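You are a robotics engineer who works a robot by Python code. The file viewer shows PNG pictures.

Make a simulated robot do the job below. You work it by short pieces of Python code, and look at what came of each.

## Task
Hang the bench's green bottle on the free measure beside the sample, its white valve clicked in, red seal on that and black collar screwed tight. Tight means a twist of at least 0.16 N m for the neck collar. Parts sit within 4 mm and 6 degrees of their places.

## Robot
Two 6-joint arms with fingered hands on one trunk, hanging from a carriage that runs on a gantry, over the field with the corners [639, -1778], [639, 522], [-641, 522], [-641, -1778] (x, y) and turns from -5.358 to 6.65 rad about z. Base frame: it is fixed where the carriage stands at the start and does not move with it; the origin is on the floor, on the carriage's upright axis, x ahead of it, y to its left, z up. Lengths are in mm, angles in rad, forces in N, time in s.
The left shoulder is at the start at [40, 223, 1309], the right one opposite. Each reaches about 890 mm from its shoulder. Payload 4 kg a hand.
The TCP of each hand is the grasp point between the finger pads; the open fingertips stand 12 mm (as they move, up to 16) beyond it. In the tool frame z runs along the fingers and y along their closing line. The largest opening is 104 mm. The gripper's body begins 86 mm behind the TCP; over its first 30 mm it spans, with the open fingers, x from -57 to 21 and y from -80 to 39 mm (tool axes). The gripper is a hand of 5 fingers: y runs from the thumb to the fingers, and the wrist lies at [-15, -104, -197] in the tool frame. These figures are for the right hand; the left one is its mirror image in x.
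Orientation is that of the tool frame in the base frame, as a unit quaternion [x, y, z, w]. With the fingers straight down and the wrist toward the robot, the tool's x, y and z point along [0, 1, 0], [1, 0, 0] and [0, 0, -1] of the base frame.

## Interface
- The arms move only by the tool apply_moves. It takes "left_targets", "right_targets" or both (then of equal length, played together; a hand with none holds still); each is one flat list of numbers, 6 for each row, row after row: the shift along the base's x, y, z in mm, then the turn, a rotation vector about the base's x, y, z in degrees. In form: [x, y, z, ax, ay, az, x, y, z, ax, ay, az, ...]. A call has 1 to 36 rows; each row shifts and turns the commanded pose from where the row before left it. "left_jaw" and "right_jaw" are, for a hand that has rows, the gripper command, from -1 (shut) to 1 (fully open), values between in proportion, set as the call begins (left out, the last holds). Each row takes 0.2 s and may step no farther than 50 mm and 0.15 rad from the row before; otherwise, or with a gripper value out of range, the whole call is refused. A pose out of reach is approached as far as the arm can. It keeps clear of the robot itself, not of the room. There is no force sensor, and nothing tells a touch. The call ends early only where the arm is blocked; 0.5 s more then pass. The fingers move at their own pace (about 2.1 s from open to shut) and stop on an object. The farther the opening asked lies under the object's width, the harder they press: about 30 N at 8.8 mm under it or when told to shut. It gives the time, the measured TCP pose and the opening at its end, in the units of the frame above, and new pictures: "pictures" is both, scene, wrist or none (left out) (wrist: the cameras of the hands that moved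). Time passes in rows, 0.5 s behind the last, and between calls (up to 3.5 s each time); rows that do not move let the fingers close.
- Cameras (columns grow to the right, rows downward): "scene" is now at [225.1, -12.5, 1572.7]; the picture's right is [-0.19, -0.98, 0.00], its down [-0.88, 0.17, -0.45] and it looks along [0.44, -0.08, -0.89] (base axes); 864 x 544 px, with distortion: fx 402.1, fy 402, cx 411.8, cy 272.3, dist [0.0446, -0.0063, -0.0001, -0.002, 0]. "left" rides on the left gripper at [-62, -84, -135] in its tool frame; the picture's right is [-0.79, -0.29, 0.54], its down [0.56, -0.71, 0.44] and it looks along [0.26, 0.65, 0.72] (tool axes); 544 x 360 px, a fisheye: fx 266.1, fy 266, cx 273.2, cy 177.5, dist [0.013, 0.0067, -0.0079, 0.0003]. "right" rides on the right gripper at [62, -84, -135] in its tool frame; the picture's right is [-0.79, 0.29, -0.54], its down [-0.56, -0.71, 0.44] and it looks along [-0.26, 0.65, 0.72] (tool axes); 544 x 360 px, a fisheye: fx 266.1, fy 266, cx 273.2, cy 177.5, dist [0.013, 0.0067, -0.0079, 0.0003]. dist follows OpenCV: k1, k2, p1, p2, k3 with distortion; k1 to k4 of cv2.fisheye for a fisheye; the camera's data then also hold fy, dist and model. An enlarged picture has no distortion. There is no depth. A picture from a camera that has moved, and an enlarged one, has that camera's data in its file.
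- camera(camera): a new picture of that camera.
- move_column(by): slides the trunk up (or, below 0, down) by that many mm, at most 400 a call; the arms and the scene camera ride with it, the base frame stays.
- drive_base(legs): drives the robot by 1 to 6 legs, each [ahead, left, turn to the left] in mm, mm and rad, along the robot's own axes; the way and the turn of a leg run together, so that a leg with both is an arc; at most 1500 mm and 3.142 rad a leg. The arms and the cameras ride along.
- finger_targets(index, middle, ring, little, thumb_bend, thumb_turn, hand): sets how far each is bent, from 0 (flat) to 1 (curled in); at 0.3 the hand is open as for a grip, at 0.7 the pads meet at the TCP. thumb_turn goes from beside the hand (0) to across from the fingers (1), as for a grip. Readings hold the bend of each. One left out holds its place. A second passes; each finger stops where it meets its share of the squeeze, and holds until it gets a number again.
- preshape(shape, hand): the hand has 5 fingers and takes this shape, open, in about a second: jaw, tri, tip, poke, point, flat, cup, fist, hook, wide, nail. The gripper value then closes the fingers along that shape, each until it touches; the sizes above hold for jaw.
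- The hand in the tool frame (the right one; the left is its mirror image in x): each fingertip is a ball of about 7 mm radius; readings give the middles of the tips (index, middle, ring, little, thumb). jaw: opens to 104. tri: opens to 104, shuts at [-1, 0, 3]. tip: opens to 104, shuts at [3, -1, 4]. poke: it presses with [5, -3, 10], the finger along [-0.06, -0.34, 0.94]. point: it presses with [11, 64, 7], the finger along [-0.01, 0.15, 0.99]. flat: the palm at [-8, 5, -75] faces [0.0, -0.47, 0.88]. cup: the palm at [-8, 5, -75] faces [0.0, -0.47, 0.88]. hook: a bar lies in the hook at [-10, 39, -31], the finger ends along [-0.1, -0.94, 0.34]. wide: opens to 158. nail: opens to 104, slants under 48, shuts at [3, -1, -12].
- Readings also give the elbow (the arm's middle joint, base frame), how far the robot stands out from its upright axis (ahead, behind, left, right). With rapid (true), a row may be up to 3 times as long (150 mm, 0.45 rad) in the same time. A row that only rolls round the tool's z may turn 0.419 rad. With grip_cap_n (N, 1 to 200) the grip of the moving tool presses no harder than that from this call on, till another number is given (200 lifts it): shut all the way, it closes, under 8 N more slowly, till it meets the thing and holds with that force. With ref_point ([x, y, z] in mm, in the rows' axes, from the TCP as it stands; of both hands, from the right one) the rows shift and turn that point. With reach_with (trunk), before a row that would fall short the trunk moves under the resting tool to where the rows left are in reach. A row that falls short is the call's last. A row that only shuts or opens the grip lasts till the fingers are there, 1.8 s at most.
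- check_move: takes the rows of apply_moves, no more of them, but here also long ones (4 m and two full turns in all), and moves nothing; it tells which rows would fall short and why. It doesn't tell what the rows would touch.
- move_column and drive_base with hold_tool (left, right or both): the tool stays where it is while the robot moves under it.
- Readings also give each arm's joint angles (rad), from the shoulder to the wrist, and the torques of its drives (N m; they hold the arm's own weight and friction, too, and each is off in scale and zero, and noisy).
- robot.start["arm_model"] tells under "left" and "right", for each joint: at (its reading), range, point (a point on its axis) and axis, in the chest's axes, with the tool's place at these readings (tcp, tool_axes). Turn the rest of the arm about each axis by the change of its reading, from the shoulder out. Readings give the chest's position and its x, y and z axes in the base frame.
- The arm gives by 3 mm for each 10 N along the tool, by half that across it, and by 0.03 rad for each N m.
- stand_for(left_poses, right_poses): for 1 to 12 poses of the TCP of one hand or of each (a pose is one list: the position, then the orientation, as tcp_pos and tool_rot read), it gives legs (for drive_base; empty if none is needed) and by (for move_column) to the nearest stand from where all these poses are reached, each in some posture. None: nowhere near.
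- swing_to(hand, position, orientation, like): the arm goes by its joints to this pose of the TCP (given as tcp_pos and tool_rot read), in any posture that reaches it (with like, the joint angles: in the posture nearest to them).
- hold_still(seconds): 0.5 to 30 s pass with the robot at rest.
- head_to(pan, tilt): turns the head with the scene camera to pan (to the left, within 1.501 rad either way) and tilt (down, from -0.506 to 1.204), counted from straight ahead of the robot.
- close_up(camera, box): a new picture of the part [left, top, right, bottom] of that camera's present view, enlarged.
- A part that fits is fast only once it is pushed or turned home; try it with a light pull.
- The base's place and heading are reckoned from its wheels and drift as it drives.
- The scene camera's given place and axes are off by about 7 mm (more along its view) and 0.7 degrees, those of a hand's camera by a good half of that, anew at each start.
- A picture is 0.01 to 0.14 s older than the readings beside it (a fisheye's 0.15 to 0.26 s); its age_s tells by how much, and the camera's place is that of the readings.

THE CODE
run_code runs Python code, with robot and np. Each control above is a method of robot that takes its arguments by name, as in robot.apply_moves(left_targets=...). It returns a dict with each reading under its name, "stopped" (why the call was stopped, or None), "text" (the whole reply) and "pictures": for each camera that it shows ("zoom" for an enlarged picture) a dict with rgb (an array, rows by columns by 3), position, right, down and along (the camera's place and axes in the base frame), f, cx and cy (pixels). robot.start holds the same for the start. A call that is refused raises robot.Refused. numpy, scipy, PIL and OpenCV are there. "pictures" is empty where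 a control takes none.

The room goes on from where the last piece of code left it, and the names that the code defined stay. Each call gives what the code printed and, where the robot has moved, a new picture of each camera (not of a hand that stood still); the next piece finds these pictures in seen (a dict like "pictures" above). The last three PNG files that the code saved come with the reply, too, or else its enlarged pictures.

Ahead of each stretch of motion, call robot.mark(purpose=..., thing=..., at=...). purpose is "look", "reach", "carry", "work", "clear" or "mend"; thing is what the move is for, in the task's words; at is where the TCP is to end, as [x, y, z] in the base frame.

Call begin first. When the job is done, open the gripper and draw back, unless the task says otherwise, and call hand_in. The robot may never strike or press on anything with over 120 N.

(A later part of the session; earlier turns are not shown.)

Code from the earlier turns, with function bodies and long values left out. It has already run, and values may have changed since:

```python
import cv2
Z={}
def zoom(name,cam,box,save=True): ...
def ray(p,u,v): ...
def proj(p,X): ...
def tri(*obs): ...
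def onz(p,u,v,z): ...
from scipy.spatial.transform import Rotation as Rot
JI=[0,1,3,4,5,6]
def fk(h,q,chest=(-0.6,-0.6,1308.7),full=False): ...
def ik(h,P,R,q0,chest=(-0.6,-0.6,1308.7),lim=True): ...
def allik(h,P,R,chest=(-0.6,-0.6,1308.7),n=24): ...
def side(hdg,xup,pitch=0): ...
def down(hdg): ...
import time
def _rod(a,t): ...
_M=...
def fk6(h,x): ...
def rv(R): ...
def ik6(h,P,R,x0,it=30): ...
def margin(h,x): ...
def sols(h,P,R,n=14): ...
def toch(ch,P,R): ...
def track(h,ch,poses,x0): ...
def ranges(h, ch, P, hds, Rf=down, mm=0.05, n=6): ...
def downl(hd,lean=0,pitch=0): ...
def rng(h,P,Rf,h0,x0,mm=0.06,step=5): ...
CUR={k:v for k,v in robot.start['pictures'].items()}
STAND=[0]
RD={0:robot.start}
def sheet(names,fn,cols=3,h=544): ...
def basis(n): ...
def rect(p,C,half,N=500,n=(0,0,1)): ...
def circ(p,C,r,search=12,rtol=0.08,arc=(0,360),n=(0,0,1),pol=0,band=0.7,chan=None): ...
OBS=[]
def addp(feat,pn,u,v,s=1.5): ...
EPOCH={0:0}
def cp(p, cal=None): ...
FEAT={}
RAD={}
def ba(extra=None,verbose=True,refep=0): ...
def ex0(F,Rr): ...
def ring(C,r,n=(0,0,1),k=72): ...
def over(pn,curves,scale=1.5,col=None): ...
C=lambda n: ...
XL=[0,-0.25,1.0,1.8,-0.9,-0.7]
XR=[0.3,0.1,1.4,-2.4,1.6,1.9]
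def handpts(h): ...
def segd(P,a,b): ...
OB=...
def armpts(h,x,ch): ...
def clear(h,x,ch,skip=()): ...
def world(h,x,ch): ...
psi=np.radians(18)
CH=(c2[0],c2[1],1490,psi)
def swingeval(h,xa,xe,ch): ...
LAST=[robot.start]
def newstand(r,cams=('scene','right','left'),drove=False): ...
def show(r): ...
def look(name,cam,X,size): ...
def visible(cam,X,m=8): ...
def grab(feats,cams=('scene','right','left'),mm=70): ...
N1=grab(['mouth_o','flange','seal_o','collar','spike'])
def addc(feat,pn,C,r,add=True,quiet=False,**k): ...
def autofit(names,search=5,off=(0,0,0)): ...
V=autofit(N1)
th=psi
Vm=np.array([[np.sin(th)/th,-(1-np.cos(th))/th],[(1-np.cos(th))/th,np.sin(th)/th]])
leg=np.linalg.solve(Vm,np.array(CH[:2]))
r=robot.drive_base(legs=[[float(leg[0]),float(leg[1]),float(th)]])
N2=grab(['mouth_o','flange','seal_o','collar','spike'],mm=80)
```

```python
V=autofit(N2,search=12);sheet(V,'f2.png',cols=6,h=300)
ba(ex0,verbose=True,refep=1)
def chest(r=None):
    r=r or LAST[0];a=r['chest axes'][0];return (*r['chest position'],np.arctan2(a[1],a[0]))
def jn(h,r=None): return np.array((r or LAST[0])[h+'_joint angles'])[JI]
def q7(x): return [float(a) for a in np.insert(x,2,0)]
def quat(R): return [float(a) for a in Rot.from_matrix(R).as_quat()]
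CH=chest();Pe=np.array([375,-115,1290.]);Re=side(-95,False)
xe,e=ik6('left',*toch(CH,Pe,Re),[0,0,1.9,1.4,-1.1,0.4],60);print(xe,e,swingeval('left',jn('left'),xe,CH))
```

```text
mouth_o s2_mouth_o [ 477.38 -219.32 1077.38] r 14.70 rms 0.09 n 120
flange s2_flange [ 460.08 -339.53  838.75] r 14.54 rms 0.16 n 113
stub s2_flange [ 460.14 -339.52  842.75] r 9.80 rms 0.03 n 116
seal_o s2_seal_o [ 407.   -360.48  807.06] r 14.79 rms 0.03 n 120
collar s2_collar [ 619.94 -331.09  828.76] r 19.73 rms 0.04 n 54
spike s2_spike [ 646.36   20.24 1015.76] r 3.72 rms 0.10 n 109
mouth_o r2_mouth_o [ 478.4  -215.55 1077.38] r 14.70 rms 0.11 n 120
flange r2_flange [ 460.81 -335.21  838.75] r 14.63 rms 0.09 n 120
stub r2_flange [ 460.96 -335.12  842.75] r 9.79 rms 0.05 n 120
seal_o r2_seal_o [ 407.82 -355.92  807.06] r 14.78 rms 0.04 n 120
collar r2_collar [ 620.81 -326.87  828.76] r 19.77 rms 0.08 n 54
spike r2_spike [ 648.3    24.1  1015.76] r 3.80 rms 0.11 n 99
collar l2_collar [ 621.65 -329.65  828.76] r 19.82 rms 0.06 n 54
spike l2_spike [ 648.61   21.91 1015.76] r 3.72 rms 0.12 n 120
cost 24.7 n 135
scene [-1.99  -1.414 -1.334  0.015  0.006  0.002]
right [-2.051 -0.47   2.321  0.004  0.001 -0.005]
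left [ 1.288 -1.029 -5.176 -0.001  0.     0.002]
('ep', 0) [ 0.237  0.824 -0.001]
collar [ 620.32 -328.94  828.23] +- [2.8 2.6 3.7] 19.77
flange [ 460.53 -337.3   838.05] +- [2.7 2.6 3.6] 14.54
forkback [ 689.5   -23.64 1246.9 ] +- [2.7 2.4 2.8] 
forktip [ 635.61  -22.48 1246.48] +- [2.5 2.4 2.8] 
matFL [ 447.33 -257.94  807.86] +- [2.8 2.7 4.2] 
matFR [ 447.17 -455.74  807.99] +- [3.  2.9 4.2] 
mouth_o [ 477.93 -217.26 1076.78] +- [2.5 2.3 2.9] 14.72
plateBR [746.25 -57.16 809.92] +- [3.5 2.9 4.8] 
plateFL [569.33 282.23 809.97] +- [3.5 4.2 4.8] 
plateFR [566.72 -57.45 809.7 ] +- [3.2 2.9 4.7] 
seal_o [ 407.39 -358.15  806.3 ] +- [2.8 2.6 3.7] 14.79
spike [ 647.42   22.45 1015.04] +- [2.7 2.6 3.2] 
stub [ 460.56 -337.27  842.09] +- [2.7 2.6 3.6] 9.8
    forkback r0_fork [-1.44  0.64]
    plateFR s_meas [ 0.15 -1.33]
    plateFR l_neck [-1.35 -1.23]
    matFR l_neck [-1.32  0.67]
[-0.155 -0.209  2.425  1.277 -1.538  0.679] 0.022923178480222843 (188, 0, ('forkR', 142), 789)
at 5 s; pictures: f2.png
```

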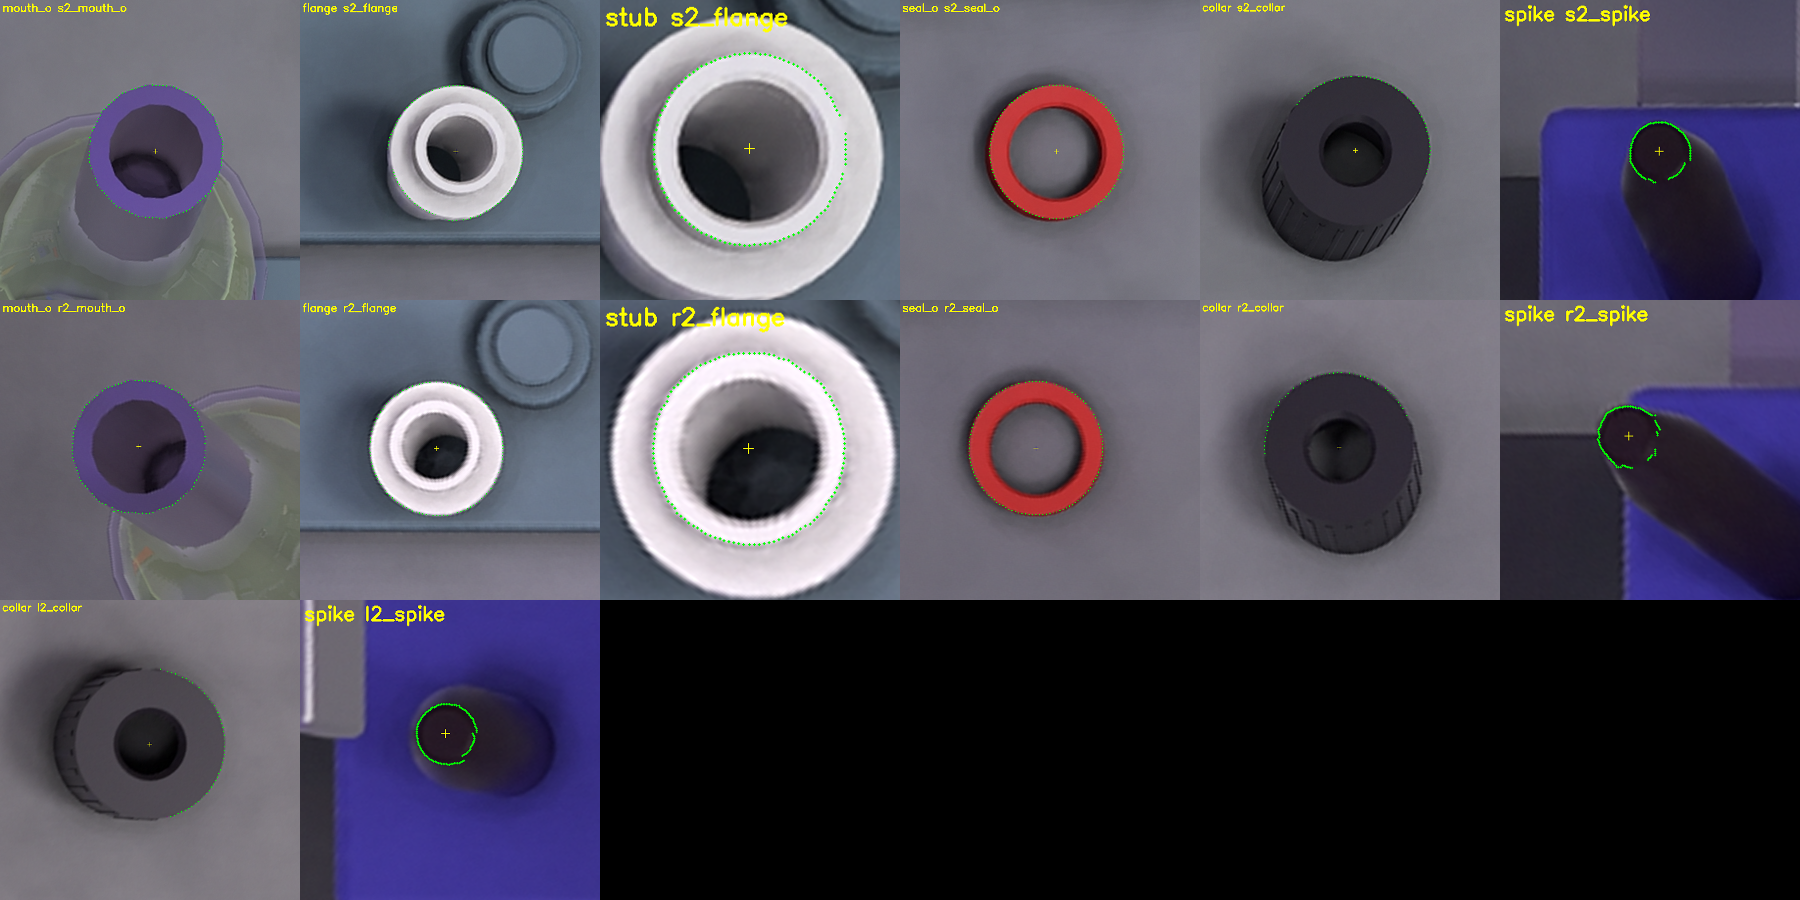

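```python
Pe=np.array([385,-115,1280.]);xe,e=ik6('left',*toch(CH,Pe,Re),xe,60);print(xe,e,swingeval('left',jn('left'),xe,CH))
robot.mark(purpose='reach',thing='green bottle',at=[481,-242,951])
try:
    r=robot.swing_to(hand='left',position=Pe.tolist(),orientation=quat(Re),like=q7(xe));show(r);s=newstand(r)
    N3=grab(['mouth_o','flange','seal_o','collar','spike'],cams=('left','scene'))
except robot.Refused as e: print('refused',e)
```

```text
[-0.139 -0.212  2.376  1.275 -1.528  0.646] 0.00033868678561346674 (188, 0, ('forkR', 127), 782)
refused it found no way there; nothing moved
at 5 s; pictures: scene
```

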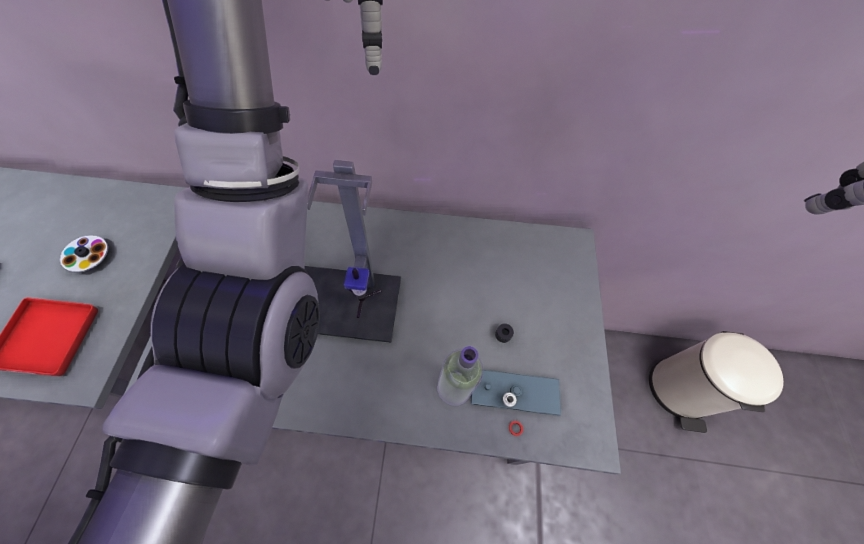

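```python
B=FEAT['mouth_o'][:2];Rg=side(-82,False);PG=np.r_[B,951]+25*Rg[:,2]
def pose(P,R): return [float(a) for a in P]+quat(R)
for nm,P,R in [('swing end',Pe,Re),('grasp',PG,Rg),('pre',PG-135*Rg[:,2],Rg),('mid',np.array([420,-50,1200]),Rg)]:
    try: print(nm,robot.stand_for(left_poses=[pose(P,R)])['text'])
    except robot.Refused as e: print(nm,e)
def tcp(h,r=None):
    r=r or LAST[0];return np.array(r[h+'_tcp_pos']),Rot.from_quat(r[h+'_tool_rot']).as_matrix()
def row(P0,R0,P1,R1): return [float(a) for a in np.r_[np.array(P1)-P0,np.degrees(Rot.from_matrix(R1@R0.T).as_rotvec())]]
for P,R in [(Pe,Re),(PG,Rg)]:
    c=robot.check_move(left_targets=row(*tcp('left'),P,R));print(c['text'])
```

```text
swing end legs: []
by: 0.0
grasp legs: [[75.0, -150.0, 0.0]]
by: -100.0
pre legs: []
by: -200.0
mid legs: []
by: 0.0
left hand would fall short: row 1 (row 1: joint 2, 4, 5, 6 at its end (1 is at the shoulder); short by 360.0 mm and 1.571 rad; another posture of the arm reaches the last pose; with reach_with the robot looks for a place from which the rows are in reach)
left fingertips at the last pose, as now bent (base frame): [[442.0, -123.0, 1291.0], [443.0, -125.0, 1270.0], [443.0, -121.0, 1249.0], [441.0, -102.0, 1225.0], [326.0, -112.0, 1280.0]]
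left hand would fall short: row 1 (row 1: joint 2, 4 at its end (1 is at the shoulder); short by 584.0 mm and 1.501 rad; no clear posture reaches the last pose from here; with reach_with the robot looks for a place from which the rows are in reach)
left fingertips at the last pose, as now bent (base frame): [[539.0, -237.0, 962.0], [540.0, -238.0, 941.0], [540.0, -234.0, 920.0], [533.0, -217.0, 896.0], [423.0, -252.0, 951.0]]
at 5 s; pictures: scene
```

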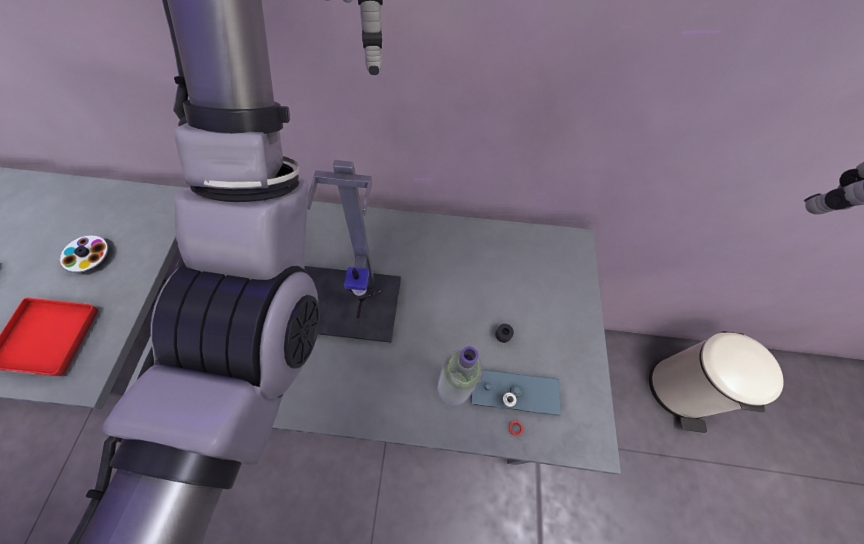

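```python
def oracle(h,P,R):
    t=robot.check_move(**{h+'_targets':row(*tcp(h),P,R)})['text'].split('\n')[0]
    if 'fall short' not in t: return 'ok',t
    if 'another posture of the arm reaches' in t: return 'ok',t
    return 'no',t
t0=time.time()
for j1 in (-0.15,0.2,0.5):
    o=[]
    for j2 in (-0.3,-0.2,-0.1,0.0,0.1):
        x=np.array([j1,j2,0.8,1.75,-1.0,-0.7]);P,R=world('left',x,CH);a,t=oracle('left',P,R)
        o.append((j2,a,[round(float(y[1]),2) for y in sols('left',*toch(CH,P,R),n=8)]))
    print(j1,o,round(time.time()-t0))
```

```text
-0.15 [(-0.3, 'no', [-0.35, -0.3]), (-0.2, 'ok', [-0.26, -0.2]), (-0.1, 'ok', [-0.16, -0.1]), (0.0, 'ok', [-0.0, -0.06]), (0.1, 'ok', [0.1, 0.04])] 2
0.2 [(-0.3, 'no', [-0.35, -0.3]), (-0.2, 'no', [-0.26, -0.2]), (-0.1, 'ok', [-0.16, -0.1]), (0.0, 'ok', [-0.06, -0.0]), (0.1, 'ok', [0.04, 0.1])] 4
0.5 [(-0.3, 'no', [-0.35, -0.3]), (-0.2, 'ok', [-0.26, -0.2]), (-0.1, 'ok', [-0.16, -0.1]), (0.0, 'ok', [-0.06, -0.0]), (0.1, 'ok', [0.04, 0.1])] 5
at 5 s; pictures: scene
```

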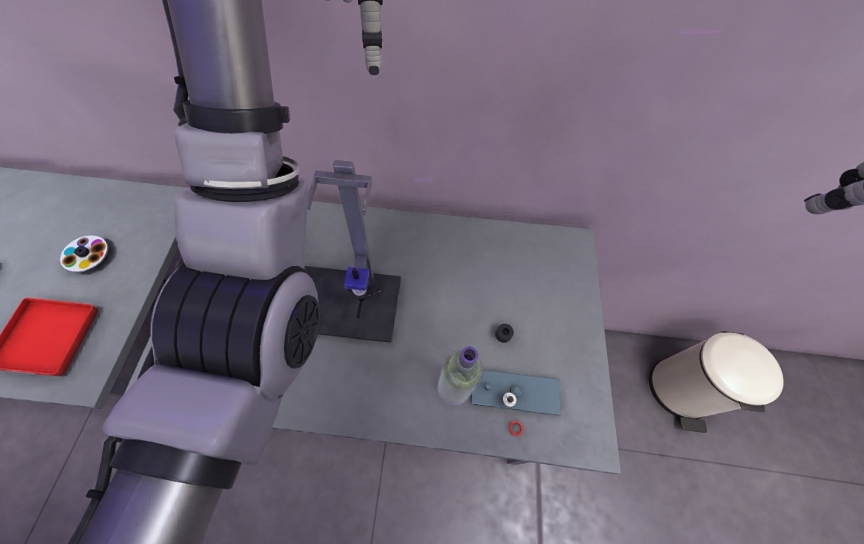

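```python
t0=time.time();LIM={}
for j1,j4 in ((-0.2,1.2),(0,1.0),(0.15,0.8),(0.3,0.6),(0.45,0.6),(0.6,0.5),(0.8,0.5),(-0.14,2.3)):
    lo,hi=-0.4,-0.08
    for _ in range(5):
        j2=(lo+hi)/2;x=np.array([j1,j2,j4,1.75,-1.0,-0.7 if j4<2 else 0.6]);a,t=oracle('left',*world('left',x,CH))
        if a=='ok': hi=j2
        else: lo=j2;tt=t
    LIM[j1,j4]=hi;print(j1,j4,round(hi,3),tt[-220:])
print(time.time()-t0)
```

```text
-0.2 1.2 -0.19 : joint 2, 4, 5 at its end (1 is at the shoulder); short by 629.0 mm and 1.466 rad; the last pose is in reach with the trunk moved by 50.0 mm; with reach_with the robot looks for a place from which the rows are in reach)
0 1.0 -0.2 row 1 (row 1: joint 2, 4 at its end (1 is at the shoulder); short by 597.0 mm and 1.466 rad; no clear posture reaches the last pose from here; with reach_with the robot looks for a place from which the rows are in reach)
0.15 0.8 -0.19 row 1 (row 1: joint 2, 4 at its end (1 is at the shoulder); short by 592.0 mm and 1.466 rad; no clear posture reaches the last pose from here; with reach_with the robot looks for a place from which the rows are in reach)
0.3 0.6 -0.19 row 1 (row 1: joint 2, 4 at its end (1 is at the shoulder); short by 582.0 mm and 1.466 rad; no clear posture reaches the last pose from here; with reach_with the robot looks for a place from which the rows are in reach)
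0.45 0.6 -0.33 row 1 (row 1: joint 2, 4 at its end (1 is at the shoulder); short by 495.0 mm and 1.623 rad; no clear posture reaches the last pose from here; with reach_with the robot looks for a place from which the rows are in reach)
0.6 0.5 -0.34 row 1 (row 1: joint 2, 4 at its end (1 is at the shoulder); short by 458.0 mm and 1.606 rad; no clear posture reaches the last pose from here; with reach_with the robot looks for a place from which the rows are in reach)
0.8 0.5 -0.39 row 1 (row 1: joint 2, 4 at its end (1 is at the shoulder); short by 458.0 mm and 1.606 rad; no clear posture reaches the last pose from here; with reach_with the robot looks for a place from which the rows are in reach)
-0.14 2.3 -0.19 w 1: joint 2, 4 at its end (1 is at the shoulder); short by 275.0 mm and 2.199 rad; the last pose is in reach with the trunk moved by 50.0 mm; with reach_with the robot looks for a place from which the rows are in reach)
11.42081618309021
at 5 s; pictures: scene
```

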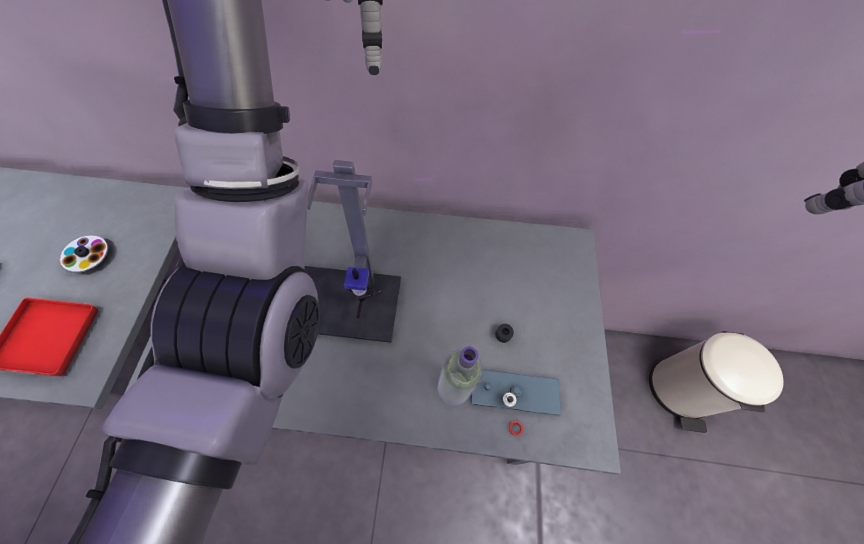

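```python
for j2 in (-0.24,-0.30):
  for j4 in (0.45,0.9):
    lo,hi=0.2,0.6
    for _ in range(5):
        j1=(lo+hi)/2;x=np.array([j1,j2,j4,1.6,-1.15,-0.6]);a,t=oracle('left',*world('left',x,CH))
        if a=='ok': hi=j1
        else: lo=j1
    print(j2,j4,round(hi,3),fk6('left',np.array([hi,j2,j4,1.6,-1.15,-0.6]))[2][2].round(),[y.round(2) for y in sols('left',*toch(CH,*world('left',np.array([hi,j2,j4,1.6,-1.15,-0.6]),CH)),n=8)])
bc=toch(CH,np.r_[B,0],np.eye(3))[0];print(bc)
for dx,dy in ((bc[0],bc[1]),(450,-150),(490,-150)):
  for cz in (1440,1460,1480):
    o=[]
    for hd in (-130,-120,-110,-100,-90):
        R=side(hd,False);x,e=ik6('left',np.array([dx,dy,951-cz])+25*R[:,2],R,[0.4,-0.25,0.7,1.6,-1.1,-0.6],60)
        if e<0.5: o.append((hd,x[:3].round(2).tolist()))
    print(round(dx),round(dy),cz,o,'R',rng('right',np.array([dx,dy,1078-cz]),down,60,XR))
```

```text
-0.24 0.45 0.375 [ 191.  141. -300.] [array([ 0.37, -0.24,  0.45,  1.6 , -1.15, -0.6 ])]
-0.24 0.9 0.4 [ 198.  141. -296.] [array([ 0.48, -0.26,  0.35, -1.33,  1.18,  2.03]), array([ 0.4 , -0.24,  0.9 ,  1.6 , -1.15, -0.6 ])]
-0.3 0.45 0.538 [ 234.  121. -267.] [array([ 0.53, -0.3 ,  0.46,  1.6 , -1.15, -0.6 ])]
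-0.3 0.9 0.575 [ 244.  121. -259.] [array([ 0.66, -0.32,  0.35, -1.33,  1.18,  2.03]), array([ 0.57, -0.3 ,  0.9 ,  1.6 , -1.15, -0.6 ])]
[  396.991  -146.209 -1489.9  ]
397 -146 1440 [(-130, [0.39, -0.29, 0.72]), (-120, [0.22, -0.31, 0.98]), (-110, [0.09, -0.34, 1.14]), (-100, [-0.02, -0.37, 1.24]), (-90, [-0.11, -0.41, 1.31])] R [30, 90]
397 -146 1460 [(-120, [0.29, -0.29, 0.79]), (-110, [0.14, -0.31, 1.0]), (-100, [0.03, -0.34, 1.12]), (-90, [-0.06, -0.37, 1.19])] R [25, 95]
397 -146 1480 [(-110, [0.22, -0.28, 0.81]), (-100, [0.1, -0.31, 0.96]), (-90, [0.0, -0.34, 1.05])] R [25, 100]
450 -150 1440 [(-110, [0.31, -0.3, 0.85]), (-100, [0.17, -0.33, 1.02]), (-90, [0.07, -0.37, 1.12])] R [25, 95]
450 -150 1460 [(-110, [0.44, -0.27, 0.56]), (-100, [0.24, -0.3, 0.85]), (-90, [0.13, -0.34, 0.97])] R [20, 95]
450 -150 1480 [(-100, [0.39, -0.27, 0.52]), (-90, [0.22, -0.3, 0.76])] R [20, 100]
490 -150 1440 [(-100, [0.36, -0.29, 0.76]), (-90, [0.23, -0.33, 0.93])] R [20, 95]
490 -150 1460 [(-90, [0.33, -0.3, 0.7])] R [20, 100]
490 -150 1480 [] R [25, 105]
at 5 s; pictures: scene
```

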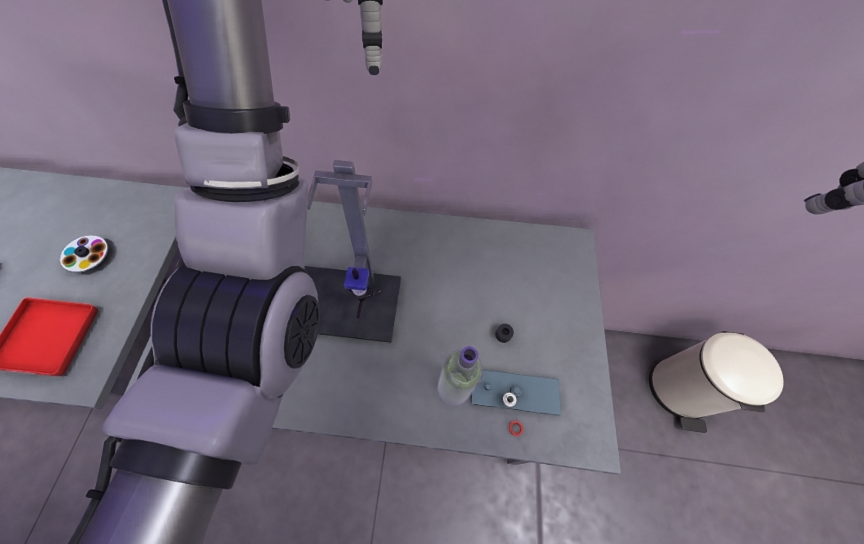

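```python
def j2lim(j1): return float(np.interp(j1,[0.3,0.39,0.56,0.8],[-0.19,-0.24,-0.30,-0.39]))
def margin(h,x):
    rg=_M[h][5];return float(min(np.minimum(x-rg[:,0],rg[:,1]-x).min(),(x[1]-j2lim(x[0]))+0.03))
out=[]
for cz in (1460,1490,1520,1550):
  for dx in (340,380,420,460,500):
    for dy in (-60,-80,-100,-120):
        best=None
        for hd in range(-130,-60,10):
            R=side(hd,False);x,e=ik6('left',np.array([dx,dy,951-cz])+22*R[:,2],R,[0.3,-0.2,0.7,1.7,-1.1,-0.6],60)
            m=x[1]-j2lim(x[0])
            if e<0.5 and x[2]>0.45 and (best is None or m>best[0]): best=(round(m,3),hd,x.round(2).tolist())
        if best and best[0]>0.01:
            P=np.array([dx,dy,1080-cz]);rr=rng('right',P,down,65,XR,mm=0.04,step=2.5);r2=rng('right',P+[0,0,45],down,65,XR,mm=0.04)
            if rr: out.append((rr[1]-rr[0],cz,dx,dy,rr,r2,best,[rng('right',P,lambda a:downl(a,0,p),65,XR,mm=0.04) for p in (-10,10)]))
for o in sorted(out,key=lambda o:-o[0])[:12]: print(o)
```

```text
(80.0, 1490, 500, -100, [32.5, 112.5], [35, 100], (np.float64(0.031), -80, [0.38, -0.2, 0.47, 2.18, -0.84, -1.04]), [[25, 115], [50, 105]])
(77.5, 1550, 340, -80, [35.0, 112.5], [40, 100], (np.float64(0.046), -100, [0.17, -0.14, 0.57, 1.87, -1.15, -0.93]), [[25, 115], [60, 105]])
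(75.0, 1490, 420, -120, [27.5, 102.5], [25, 90], (np.float64(0.031), -110, [0.39, -0.21, 0.52, 1.66, -1.16, -0.7]), [[20, 105], [40, 90]])
(75.0, 1490, 500, -60, [42.5, 117.5], [45, 100], (np.float64(0.031), -80, [0.27, -0.16, 0.72, 2.05, -0.81, -0.85]), [[30, 120], [65, 110]])
(75.0, 1520, 460, -60, [42.5, 117.5], [45, 100], (np.float64(0.047), -80, [0.28, -0.14, 0.53, 2.19, -0.92, -1.04]), [[30, 120], None])
(75.0, 1550, 380, -60, [40.0, 115.0], [45, 100], (np.float64(0.048), -80, [0.11, -0.14, 0.59, 2.22, -0.98, -1.13]), [[30, 115], None])
(72.5, 1460, 420, -120, [25.0, 97.5], [25, 85], (np.float64(0.011), -120, [0.38, -0.23, 0.68, 1.49, -1.29, -0.51]), [[20, 105], [40, 80]])
(72.5, 1460, 460, -120, [27.5, 100.0], [25, 90], (np.float64(0.036), -110, [0.43, -0.22, 0.61, 1.61, -1.14, -0.58]), [[20, 105], [40, 85]])
(72.5, 1460, 500, -100, [32.5, 105.0], [35, 95], (np.float64(0.077), -100, [0.46, -0.19, 0.56, 1.75, -1.02, -0.64]), [[25, 110], [50, 95]])
(72.5, 1520, 420, -80, [37.5, 110.0], [40, 95], (np.float64(0.024), -90, [0.19, -0.17, 0.7, 1.94, -0.97, -0.86]), [[30, 110], [60, 100]])
(70.0, 1490, 420, -100, [32.5, 102.5], [35, 90], (np.float64(0.025), -110, [0.33, -0.18, 0.64, 1.64, -1.18, -0.63]), [[25, 105], [50, 90]])
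(70.0, 1490, 460, -80, [37.5, 107.5], [40, 95], (np.float64(0.071), -100, [0.36, -0.15, 0.6, 1.78, -1.07, -0.7]), [[30, 110], [55, 95]])
at 5 s; pictures: none, as the robot has not moved
```

```python
OB.update(body=((478,-217,808),(478,-217,980),41),neck=((478,-217,985),(478,-217,1078),15))
leg=[bc[0]-460,bc[1]+100,0];Rc=_rod((0,0,1),CH[3]);CN=(*(np.array(CH[:3])+Rc@np.array(leg)),CH[3]);print(leg,CN)
for nm,P in dict(mouth=(478,-217,1078),above=(478,-217,1125),valve=(460,-337,840),valveup=(460,-337,1120),seal=(407,-358,808),collar=(620,-329,820),collarup=(600,-320,1120)).items():
    print('  R',nm,rng('right',toch(CN,P,np.eye(3))[0],down,60,XR,mm=0.04) or rng('right',toch(CN,P,np.eye(3))[0],down,20,XR,mm=0.04))
for hd in (-85,-80,-75):
  Rg=side(hd,False)
  for d in (22,-30,-90):
    x,e=ik6('left',*toch(CN,np.r_[B,951]+d*Rg[:,2],Rg),XL,60);print(hd,d,x,round(e,2),round(x[1]-j2lim(x[0]),3))
Rg=side(-80,False);pre=np.r_[B,951]-110*Rg[:,2];out=[]
for x_ in (240,280,320,360,400,440):
  for y_ in (-200,-160,-120,-80):
    for z_ in (1150,1200,1250,1300,1350):
      for hd in (-125,-110,-95,-80):
        Pe=np.array([x_,y_,z_]);xe,e=ik6('left',*toch(CN,Pe,side(hd,False)),[0,0,1.9,1.4,-1.1,0.4],40)
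        if e>0.5 or margin('left',xe)<0.06: continue
        xs=[jn('left')+(xe-jn('left'))*t for t in np.linspace(0.3,1,15)]
        if min(x[1]-j2lim(x[0]) for x in xs)<0.005: continue
        r=swingeval('left',jn('left'),xe,CN);out.append((r[3]+round(np.linalg.norm(Pe-pre)),Pe.tolist(),hd,xe.round(2).tolist(),r))
for o in sorted([o for o in out if o[4][2][1]>70],key=lambda o:o[4][0])[:12]: print(o)
```

```text
[np.float64(-63.00910006255435), np.float64(-46.209092716453085), 0] (np.float64(9.52622171953449), np.float64(-264.09820910686375), np.float64(1489.9), np.float64(0.31371834461900355))
  R mouth [35, 105]
  R above [35, 95]
  R valve [10, 150]
  R valveup [30, 100]
  R seal [5, 155]
  R collar [0, 30]
  R collarup [20, 105]
-85 22 [ 0.406 -0.178  0.535  1.751 -1.074 -0.711] 3.55 0.068
-85 -30 [ 0.53  -0.092  0.31   1.842 -1.174 -0.802] 2.42 0.198
-85 -90 [ 0.444 -0.006  0.526  1.818 -1.215 -0.648] 6.36 0.253
-80 22 [ 0.36  -0.186  0.581  1.806 -1.018 -0.742] 0.03 0.038
-80 -30 [ 0.319 -0.108  0.69   1.8   -1.067 -0.647] 0.01 0.092
-80 -90 [ 0.329 -0.011  0.694  1.846 -1.136 -0.612] 0.02 0.195
-75 22 [ 0.269 -0.202  0.721  1.82  -0.94  -0.723] 0.05 -0.012
-75 -30 [ 0.219 -0.123  0.839  1.813 -0.983 -0.623] 0.03 0.067
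-75 -90 [ 0.203 -0.021  0.885  1.861 -1.04  -0.569] 0.0 0.169
(1134, [320, -160, 1200], -125, [0.09, -0.04, 1.88, 1.65, -1.84, 0.41], (200, 0, ('neck', 100), 844))
(1178, [320, -160, 1250], -125, [0.12, -0.03, 2.0, 1.69, -1.82, 0.57], (201, 0, ('neck', 133), 844))
(1097, [360, -160, 1200], -125, [0.2, -0.07, 1.74, 1.6, -1.84, 0.38], (201, 0, ('neck', 77), 824))
(1177, [280, -160, 1200], -125, [-0.02, 0.01, 2.0, 1.69, -1.82, 0.43], (202, 0, ('neck', 127), 866))
(1142, [360, -160, 1250], -125, [0.22, -0.07, 1.87, 1.64, -1.83, 0.54], (202, 0, ('neck', 116), 823))
(1218, [280, -160, 1250], -125, [0.01, 0.02, 2.13, 1.74, -1.79, 0.59], (203, 0, ('forkL', 156), 866))
(1095, [360, -160, 1250], -95, [-0.1, -0.1, 2.24, 1.36, -1.43, 0.58], (203, 0, ('neck', 128), 776))
(1121, [360, -160, 1250], -110, [0.07, -0.05, 2.06, 1.53, -1.61, 0.56], (204, 0, ('neck', 121), 802))
(1112, [400, -160, 1250], -125, [0.33, -0.1, 1.71, 1.6, -1.83, 0.49], (204, 0, ('forkR', 101), 803))
(1090, [400, -160, 1250], -110, [0.17, -0.09, 1.93, 1.49, -1.62, 0.53], (204, 0, ('neck', 110), 781))
(1014, [400, -160, 1200], -95, [-0.02, -0.12, 2.0, 1.37, -1.39, 0.41], (205, 0, ('forkR', 73), 753))
(1064, [440, -160, 1250], -110, [0.28, -0.12, 1.78, 1.46, -1.61, 0.49], (205, 0, ('forkR', 87), 760))
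at 5 s; pictures: none, as the robot has not moved
```

```python
robot.mark(purpose='reach',thing='green bottle',at=[481,-239,951])
r=robot.drive_base(legs=[[-58.0,-52.0,0.0]]);show(r);s=newstand(r,drove=True);CH=chest()
N3=grab(['mouth_o','flange','seal_o','collar','spike'],mm=80)
V=autofit(N3,search=8);sheet(V,'f3.png',cols=6,h=260)
import inspect
```

```text
stopped None; clock 5.9; left_tcp_pos [634.3, -114.8, 1506.3]; left_tool_rot [0.587, 0.81, 0.001, 0.0]; left_opening 103.6; left_joint angles [1.398, -0.398, 0.0, 1.166, 2.833, 1.943, -2.978]; right_tcp_pos [396.5, -506.0, 1518.3]; right_tool_rot [0.588, 0.809, 0.0, 0.001]; right_opening 103.8; right_joint angles [0.853, 1.733, 0.0, 2.19, -1.321, 1.646, -2.529]; chest position [14.5, -268.4, 1490.0]; robot x, y, heading [15.2, -267.6, 0.313]; 
mouth_o s3_mouth_o [ 477.54 -218.24 1076.78] r 14.69 rms 0.10 n 119
flange s3_flange [ 460.14 -338.27  838.05] r 14.56 rms 0.18 n 119
stub s3_flange [ 460.22 -338.26  842.05] r 9.81 rms 0.04 n 119
seal_o s3_seal_o [ 407.04 -359.2   806.3 ] r 14.80 rms 0.03 n 120
collar s3_collar [ 619.95 -329.79  828.23] r 19.73 rms 0.03 n 54
spike s3_spike [ 646.82   21.66 1015.04] r 3.73 rms 0.09 n 97
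mouth_o r3_mouth_o [ 477.02 -217.51 1076.78] r 14.66 rms 0.09 n 120
flange r3_flange [ 459.23 -337.62  838.05] r 14.63 rms 0.16 n 117
stub r3_flange [ 459.36 -337.52  842.05] r 9.80 rms 0.05 n 120
seal_o r3_seal_o [ 406.17 -358.55  806.3 ] r 14.79 rms 0.04 n 120
collar r3_collar [ 618.96 -328.94  828.23] r 19.74 rms 0.06 n 54
spike r3_spike [ 645.53   21.54 1015.04] r 3.82 rms 0.11 n 83
mouth_o l3_mouth_o [ 477.68 -217.95 1076.78] r 14.74 rms 0.13 n 120
flange l3_flange [ 460.14 -337.82  838.05] r 14.57 rms 0.07 n 120
stub l3_flange [ 460.16 -337.82  842.05] r 9.81 rms 0.04 n 120
seal_o l3_seal_o [ 407.01 -358.62  806.3 ] r 14.84 rms 0.04 n 120
collar l3_collar [ 619.7  -329.61  828.23] r 19.91 rms 0.09 n 54
spike l3_spike [ 647.47   21.6  1015.04] r 3.71 rms 0.13 n 115
at 6 s; pictures: scene, right, left, f3.png
```

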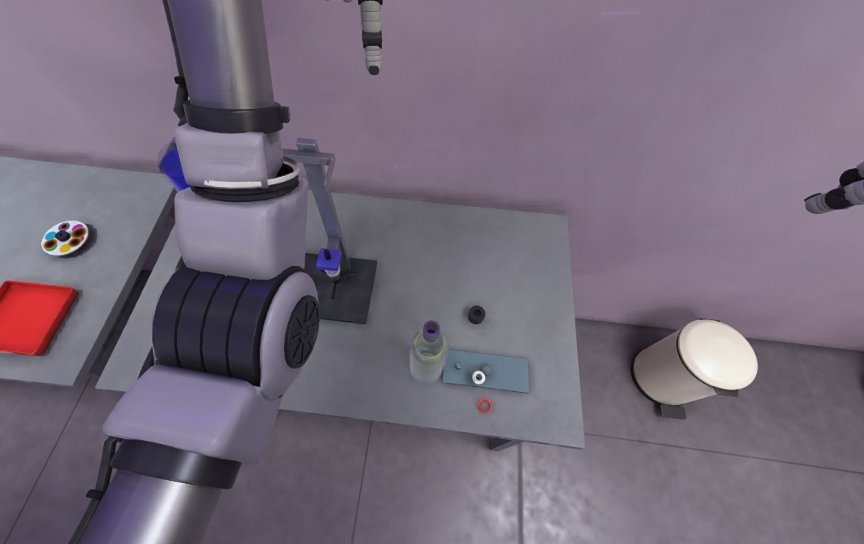

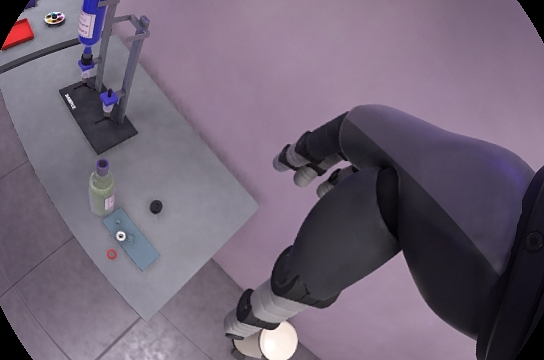

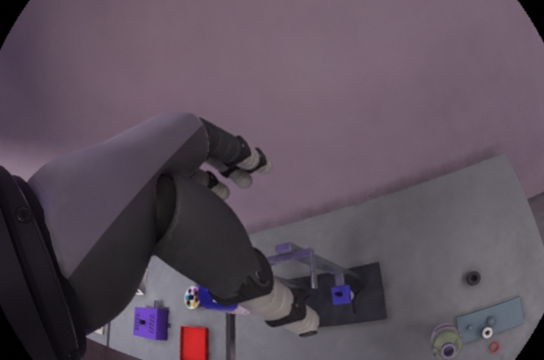

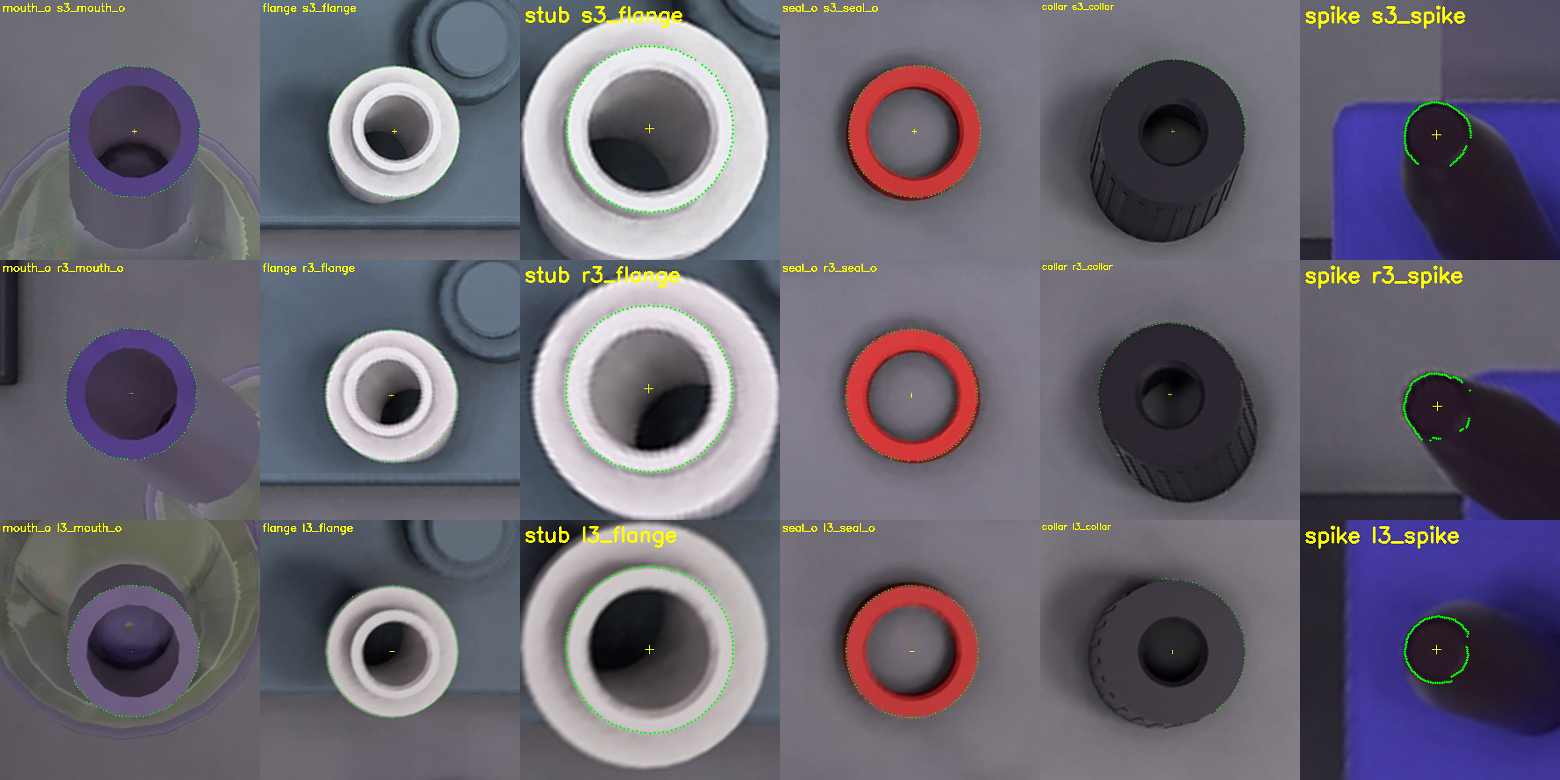

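```python
ba(ex0,verbose=False,refep=2)
B=FEAT['mouth_o'][:2];Rg=side(-80,False)
for d in (22,28,35): print(d,oracle('left',np.r_[B,951]+d*Rg[:,2],Rg)[0],ik6('left',*toch(CH,np.r_[B,951]+d*Rg[:,2],Rg),XL,60))
ok=oracle('left',np.r_[B,951]+22*Rg[:,2],Rg)[0]=='ok'
if ok:
  for Pe,hd in [((365,-165,1255),-95),((340,-170,1260),-120)]:
    Pe=np.array(Pe,float);Re=side(hd,False)
    xe,e=ik6('left',*toch(CH,Pe,Re),[0,0,1.9,1.4,-1.1,0.4],60);print(xe,e,swingeval('left',jn('left'),xe,CH))
    try:
        r=robot.swing_to(hand='left',position=Pe.tolist(),orientation=quat(Re),like=q7(xe));show(r);s=newstand(r);break
    except robot.Refused as e: print('refused',e)
```

```text
cost 28.6 n 186
scene [-2.169 -1.474 -1.147  0.015  0.006  0.002]
right [-1.958 -0.268  2.311  0.004  0.002 -0.005]
left [ 1.131 -1.081 -4.96  -0.001  0.001  0.001]
('ep', 0) [ 0.009  0.089 -0.001]
('ep', 1) [-0.24  -0.753  0.   ]
collar [ 620.04 -329.74  828.89] +- [2.7 2.5 3.5] 19.76
flange [ 460.4  -338.16  838.47] +- [2.6 2.4 3.4] 14.55
forkback [ 689.26  -24.46 1247.01] +- [2.7 2.5 2.8] 
forktip [ 635.44  -23.28 1246.58] +- [2.6 2.5 2.7] 
matFL [ 447.2  -258.81  808.39] +- [2.8 2.6 4. ] 
matFR [ 447.05 -456.53  808.53] +- [2.8 2.7 4. ] 
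mouth_o [ 477.84 -218.11 1076.9 ] +- [2.4 2.3 2.9] 14.71
plateBR [745.86 -58.19 810.52] +- [3.5 2.9 4.6] 
plateFL [569.05 280.79 810.57] +- [3.5 4.2 4.6] 
plateFR [566.48 -58.48 810.3 ] +- [3.2 2.9 4.5] 
seal_o [ 407.32 -359.02  806.69] +- [2.7 2.5 3.5] 14.79
spike [ 647.26   21.53 1015.13] +- [2.7 2.7 3.1] 
stub [ 460.44 -338.12  842.54] +- [2.6 2.4 3.4] 9.8
22 ok (array([ 0.32 , -0.183,  0.653,  1.782, -1.018, -0.702]), np.float64(0.006017052001552992))
28 ok (array([ 0.328, -0.191,  0.636,  1.785, -1.012, -0.717]), np.float64(0.008057857368889873))
35 ok (array([ 0.337, -0.201,  0.612,  1.791, -1.007, -0.735]), np.float64(0.012396465937284343))
[-0.092 -0.109  2.252  1.351 -1.435  0.591] 0.0013295944332534027 (203, 0, ('neck', 128), 777)
refused it found no way there; nothing moved
[ 0.11  -0.058  2.046  1.626 -1.757  0.595] 0.04423883202675956 (201, 0, ('neck', 131), 829)
refused it found no way there; nothing moved
at 6 s; pictures: scene
```

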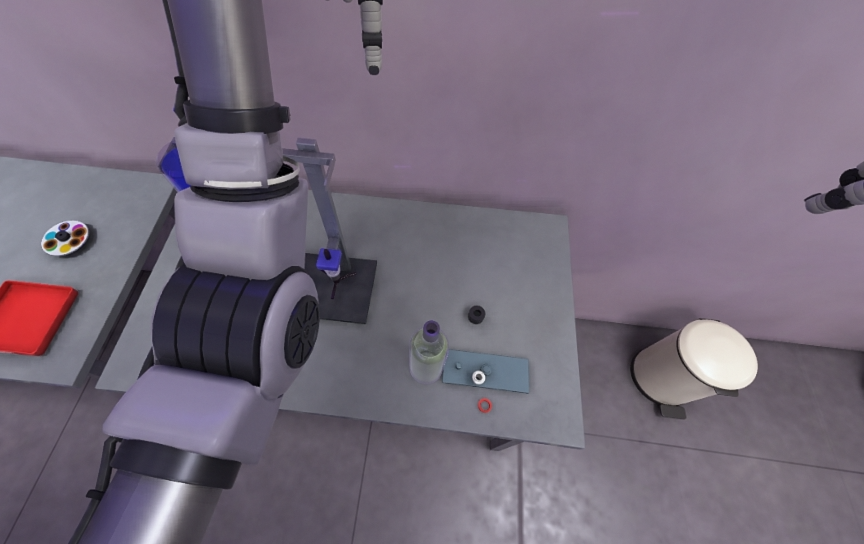

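```python
def rows_from(poses,P0,R0):
    out=[]
    for P,R in poses:
        out+=row(P0,R0,P,R);P0,R0=np.array(P),R
    return out
def resample(f,dmax=45,amax=0.14,n=400,ease=True):
    # f(t)->(P,R); rows with eased steps within the limits
    ts=np.linspace(0,1,n);ps=[f(t) for t in ts]
    c=np.r_[0,np.cumsum([max(np.linalg.norm(b[0]-a[0])/dmax,np.linalg.norm(rv(b[1]@a[1].T))/amax) for a,b in zip(ps,ps[1:])])]
    k=max(1,int(np.ceil(c[-1])))
    w=np.ones(k)
    if ease and k>=3:
        w=np.r_[0.5,np.ones(k-1),0.5]
    u=np.cumsum(w)/w.sum()*c[-1]
    return [f(float(np.interp(a,c,ts))) for a in u]
xs=jn('left');Pe=np.array([385,-140,1215.]);Re=side(-88,False)
xe,e=ik6('left',*toch(CH,Pe,Re),[0,0,1.9,1.4,-1.1,0.4],60);print(xe,e)
x1=xs+(xe-xs)*np.array([0.62,0.62,0.62,0.42,0.42,0.5]);print(x1)
print(swingeval('left',xs,x1,CH),swingeval('left',x1,xe,CH))
Pm,Rm=world('left',xs,CH);Pt,Rt=tcp('left');dP=Pt-Pm;dR=Rt@Rm.T
def f(t):
    P,R=world('left',xs+(x1-xs)*t,CH);return P+dP,dR@R
ps=resample(f);print(len(ps),[p[0].round().tolist() for p in ps[::3]],ps[-1][0])
rows1=rows_from(ps,Pt,Rt);print(robot.check_move(left_targets=rows1)['text'])
```

```text
[-0.121 -0.036  2.154  1.372 -1.263  0.486] 2.572771728292494e-05
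[ 0.456 -0.174  1.778  2.219  0.596 -1.246]
(78, 0, ('sample', 55), 336) (74, 0, ('sample', 55), 448)
16 [[643.0, -108.0, 1500.0], [686.0, -58.0, 1464.0], [712.0, 1.0, 1432.0], [715.0, 61.0, 1405.0], [688.0, 110.0, 1387.0], [643.0, 125.0, 1377.0]] [ 642.646  124.5   1377.338]
every row is in reach
left fingertips at the last pose, as now bent (base frame): [[640.0, 177.0, 1405.0], [640.0, 184.0, 1385.0], [635.0, 190.0, 1365.0], [617.0, 191.0, 1341.0], [652.0, 69.0, 1360.0]]
at 6 s; pictures: scene
```

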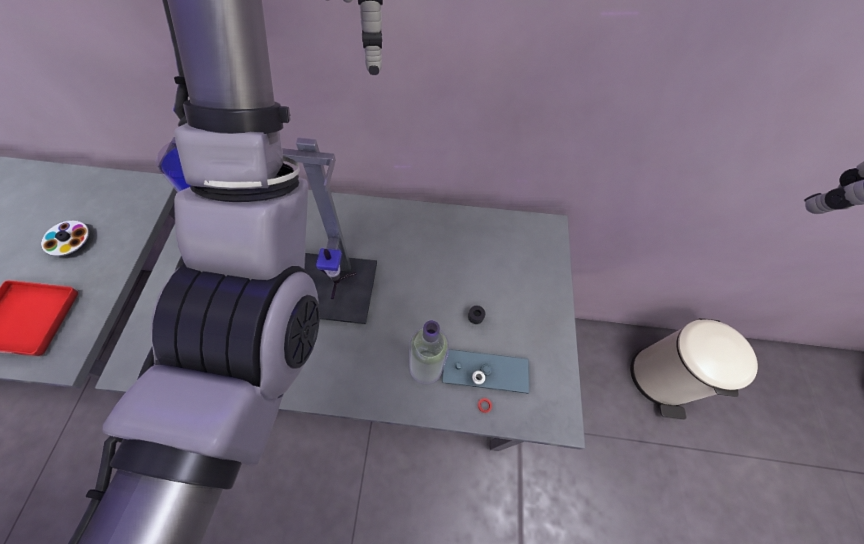

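```python
x1=np.array([0.12,-0.11,2.15,2.35,0.75,-1.35])
print(swingeval('left',xs,x1,CH),swingeval('left',x1,xe,CH))
ps=resample(f);print(len(ps),[p[0].round().tolist() for p in ps[::3]],ps[-1][0])
rows1=rows_from(ps,Pt,Rt);c=robot.check_move(left_targets=rows1)['text'];print(c)
if c.startswith('every row') and swingeval('left',xs,x1,CH)[2][1]>90 and swingeval('left',x1,xe,CH)[2][1]>70:
    robot.mark(purpose='reach',thing='green bottle',at=[482,-240,951])
    r=robot.apply_moves(left_targets=rows1);show(r);LAST[0]=r;CH=chest()
    ev=swingeval('left',jn('left'),xe,CH);print(ev)
    if r['stopped'] is None and ev[2][1]>70:
        try:
            r=robot.swing_to(hand='left',position=Pe.tolist(),orientation=quat(Re),like=q7(xe));show(r)
        except robot.Refused as e: print('refused',e)
    s=newstand(r)
```

```text
(112, 3, ('sample', 34), 427) (108, 0, ('sample', 101), 426)
15 [[642.0, -106.0, 1497.0], [676.0, -49.0, 1438.0], [682.0, 18.0, 1382.0], [651.0, 84.0, 1336.0], [575.0, 130.0, 1313.0]] [ 521.823  133.731 1316.648]
every row is in reach
left fingertips at the last pose, as now bent (base frame): [[518.0, 188.0, 1341.0], [515.0, 194.0, 1320.0], [508.0, 197.0, 1301.0], [488.0, 195.0, 1279.0], [534.0, 78.0, 1302.0]]
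at 6 s; pictures: scene
```

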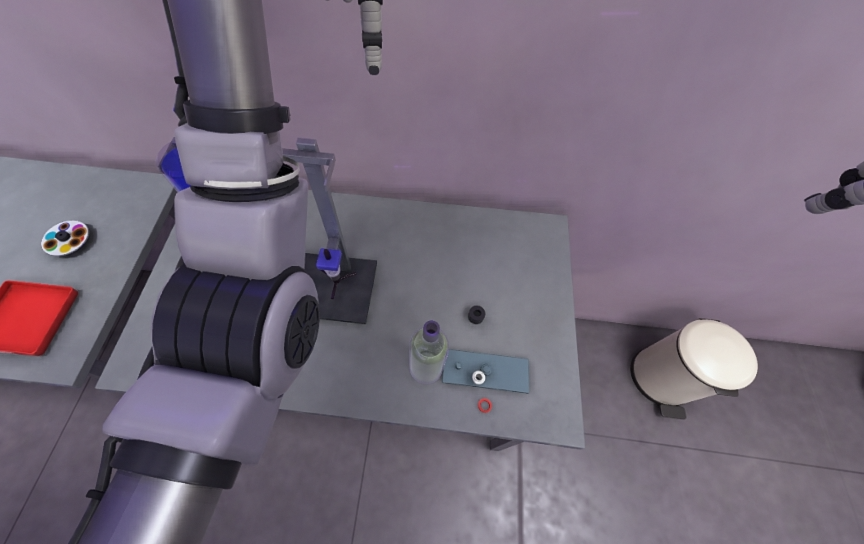

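```python
OB.update(sample=((647,202,860),(647,202,1250),45),post=((713,22,800),(713,22,1275),22),forkR=((637,-23,1238),(700,-23,1238),12),forkL=((637,67,1238),(700,67,1238),12))
x1=np.array([0.2,-0.12,2.3,2.3,0.65,-1.3])
def xp(t): 
    s_=np.array([t,t,1-(1-t)**1.7,t,t**1.25,t]);return xs+(x1-xs)*s_
def f(t):
    P,R=world('left',xp(t),CH);return P+dP,dR@R
cl=min((clear('left',xp(t),CH) for t in np.linspace(0,1,25)),key=lambda a:a[1]);ev=swingeval('left',x1,xe,CH);print(cl,ev)
ps=resample(f);print(len(ps),[p[0].round().tolist() for p in ps[::3]],ps[-1][0])
rows1=rows_from(ps,Pt,Rt);c=robot.check_move(left_targets=rows1)['text'];print(c)
if c.startswith('every row') and cl[1]>80 and ev[2][1]>70:
    robot.mark(purpose='reach',thing='green bottle',at=[482,-240,951])
    r=robot.apply_moves(left_targets=rows1);show(r);LAST[0]=r;CH=chest()
    ev=swingeval('left',jn('left'),xe,CH);print(ev)
    if r['stopped'] is None and ev[2][1]>70:
        try:
            r=robot.swing_to(hand='left',position=Pe.tolist(),orientation=quat(Re),like=q7(xe));show(r)
        except robot.Refused as e: print('refused',e)
    s=newstand(r)
```

```text
('sample', 182) (82, 0, ('neck', 111), 433)
17 [[637.0, -107.0, 1504.0], [652.0, -58.0, 1497.0], [650.0, 1.0, 1492.0], [626.0, 62.0, 1489.0], [575.0, 116.0, 1486.0], [504.0, 134.0, 1466.0]] [ 493.806  128.141 1451.827]
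every row is in reach
left fingertips at the last pose, as now bent (base frame): [[482.0, 179.0, 1480.0], [485.0, 187.0, 1461.0], [484.0, 193.0, 1441.0], [471.0, 195.0, 1414.0], [511.0, 75.0, 1434.0]]
stopped None; clock 9.8; left_tcp_pos [493.9, 127.0, 1449.4]; left_tool_rot [0.041, 0.631, 0.195, 0.75]; left_opening 103.5; left_joint angles [0.194, -0.127, 0.0, 2.3, 2.292, 0.642, -1.302]; right_tcp_pos [396.4, -506.4, 1518.3]; right_tool_rot [0.589, 0.808, 0.0, -0.001]; right_opening 103.8; right_joint angles [0.852, 1.733, 0.0, 2.19, -1.319, 1.646, -2.529]; chest position [14.4, -268.7, 1490.0]; robot x, y, heading [15.1, -267.9, 0.313]; 
(82, 0, ('neck', 110), 431)
stopped None; clock 12.7; left_tcp_pos [384.2, -140.1, 1214.7]; left_tool_rot [0.49, 0.508, -0.492, 0.509]; left_opening 103.6; left_joint angles [-0.124, -0.033, 0.0, 2.154, 1.375, -1.26, 0.485]; right_tcp_pos [396.4, -506.4, 1518.4]; right_tool_rot [0.589, 0.808, 0.0, -0.001]; right_opening 103.8; right_joint angles [0.852, 1.735, 0.0, 2.19, -1.319, 1.644, -2.531]; chest position [14.4, -268.6, 1489.8]; robot x, y, heading [15.1, -267.9, 0.313];
at 13 s; pictures: scene, left
```

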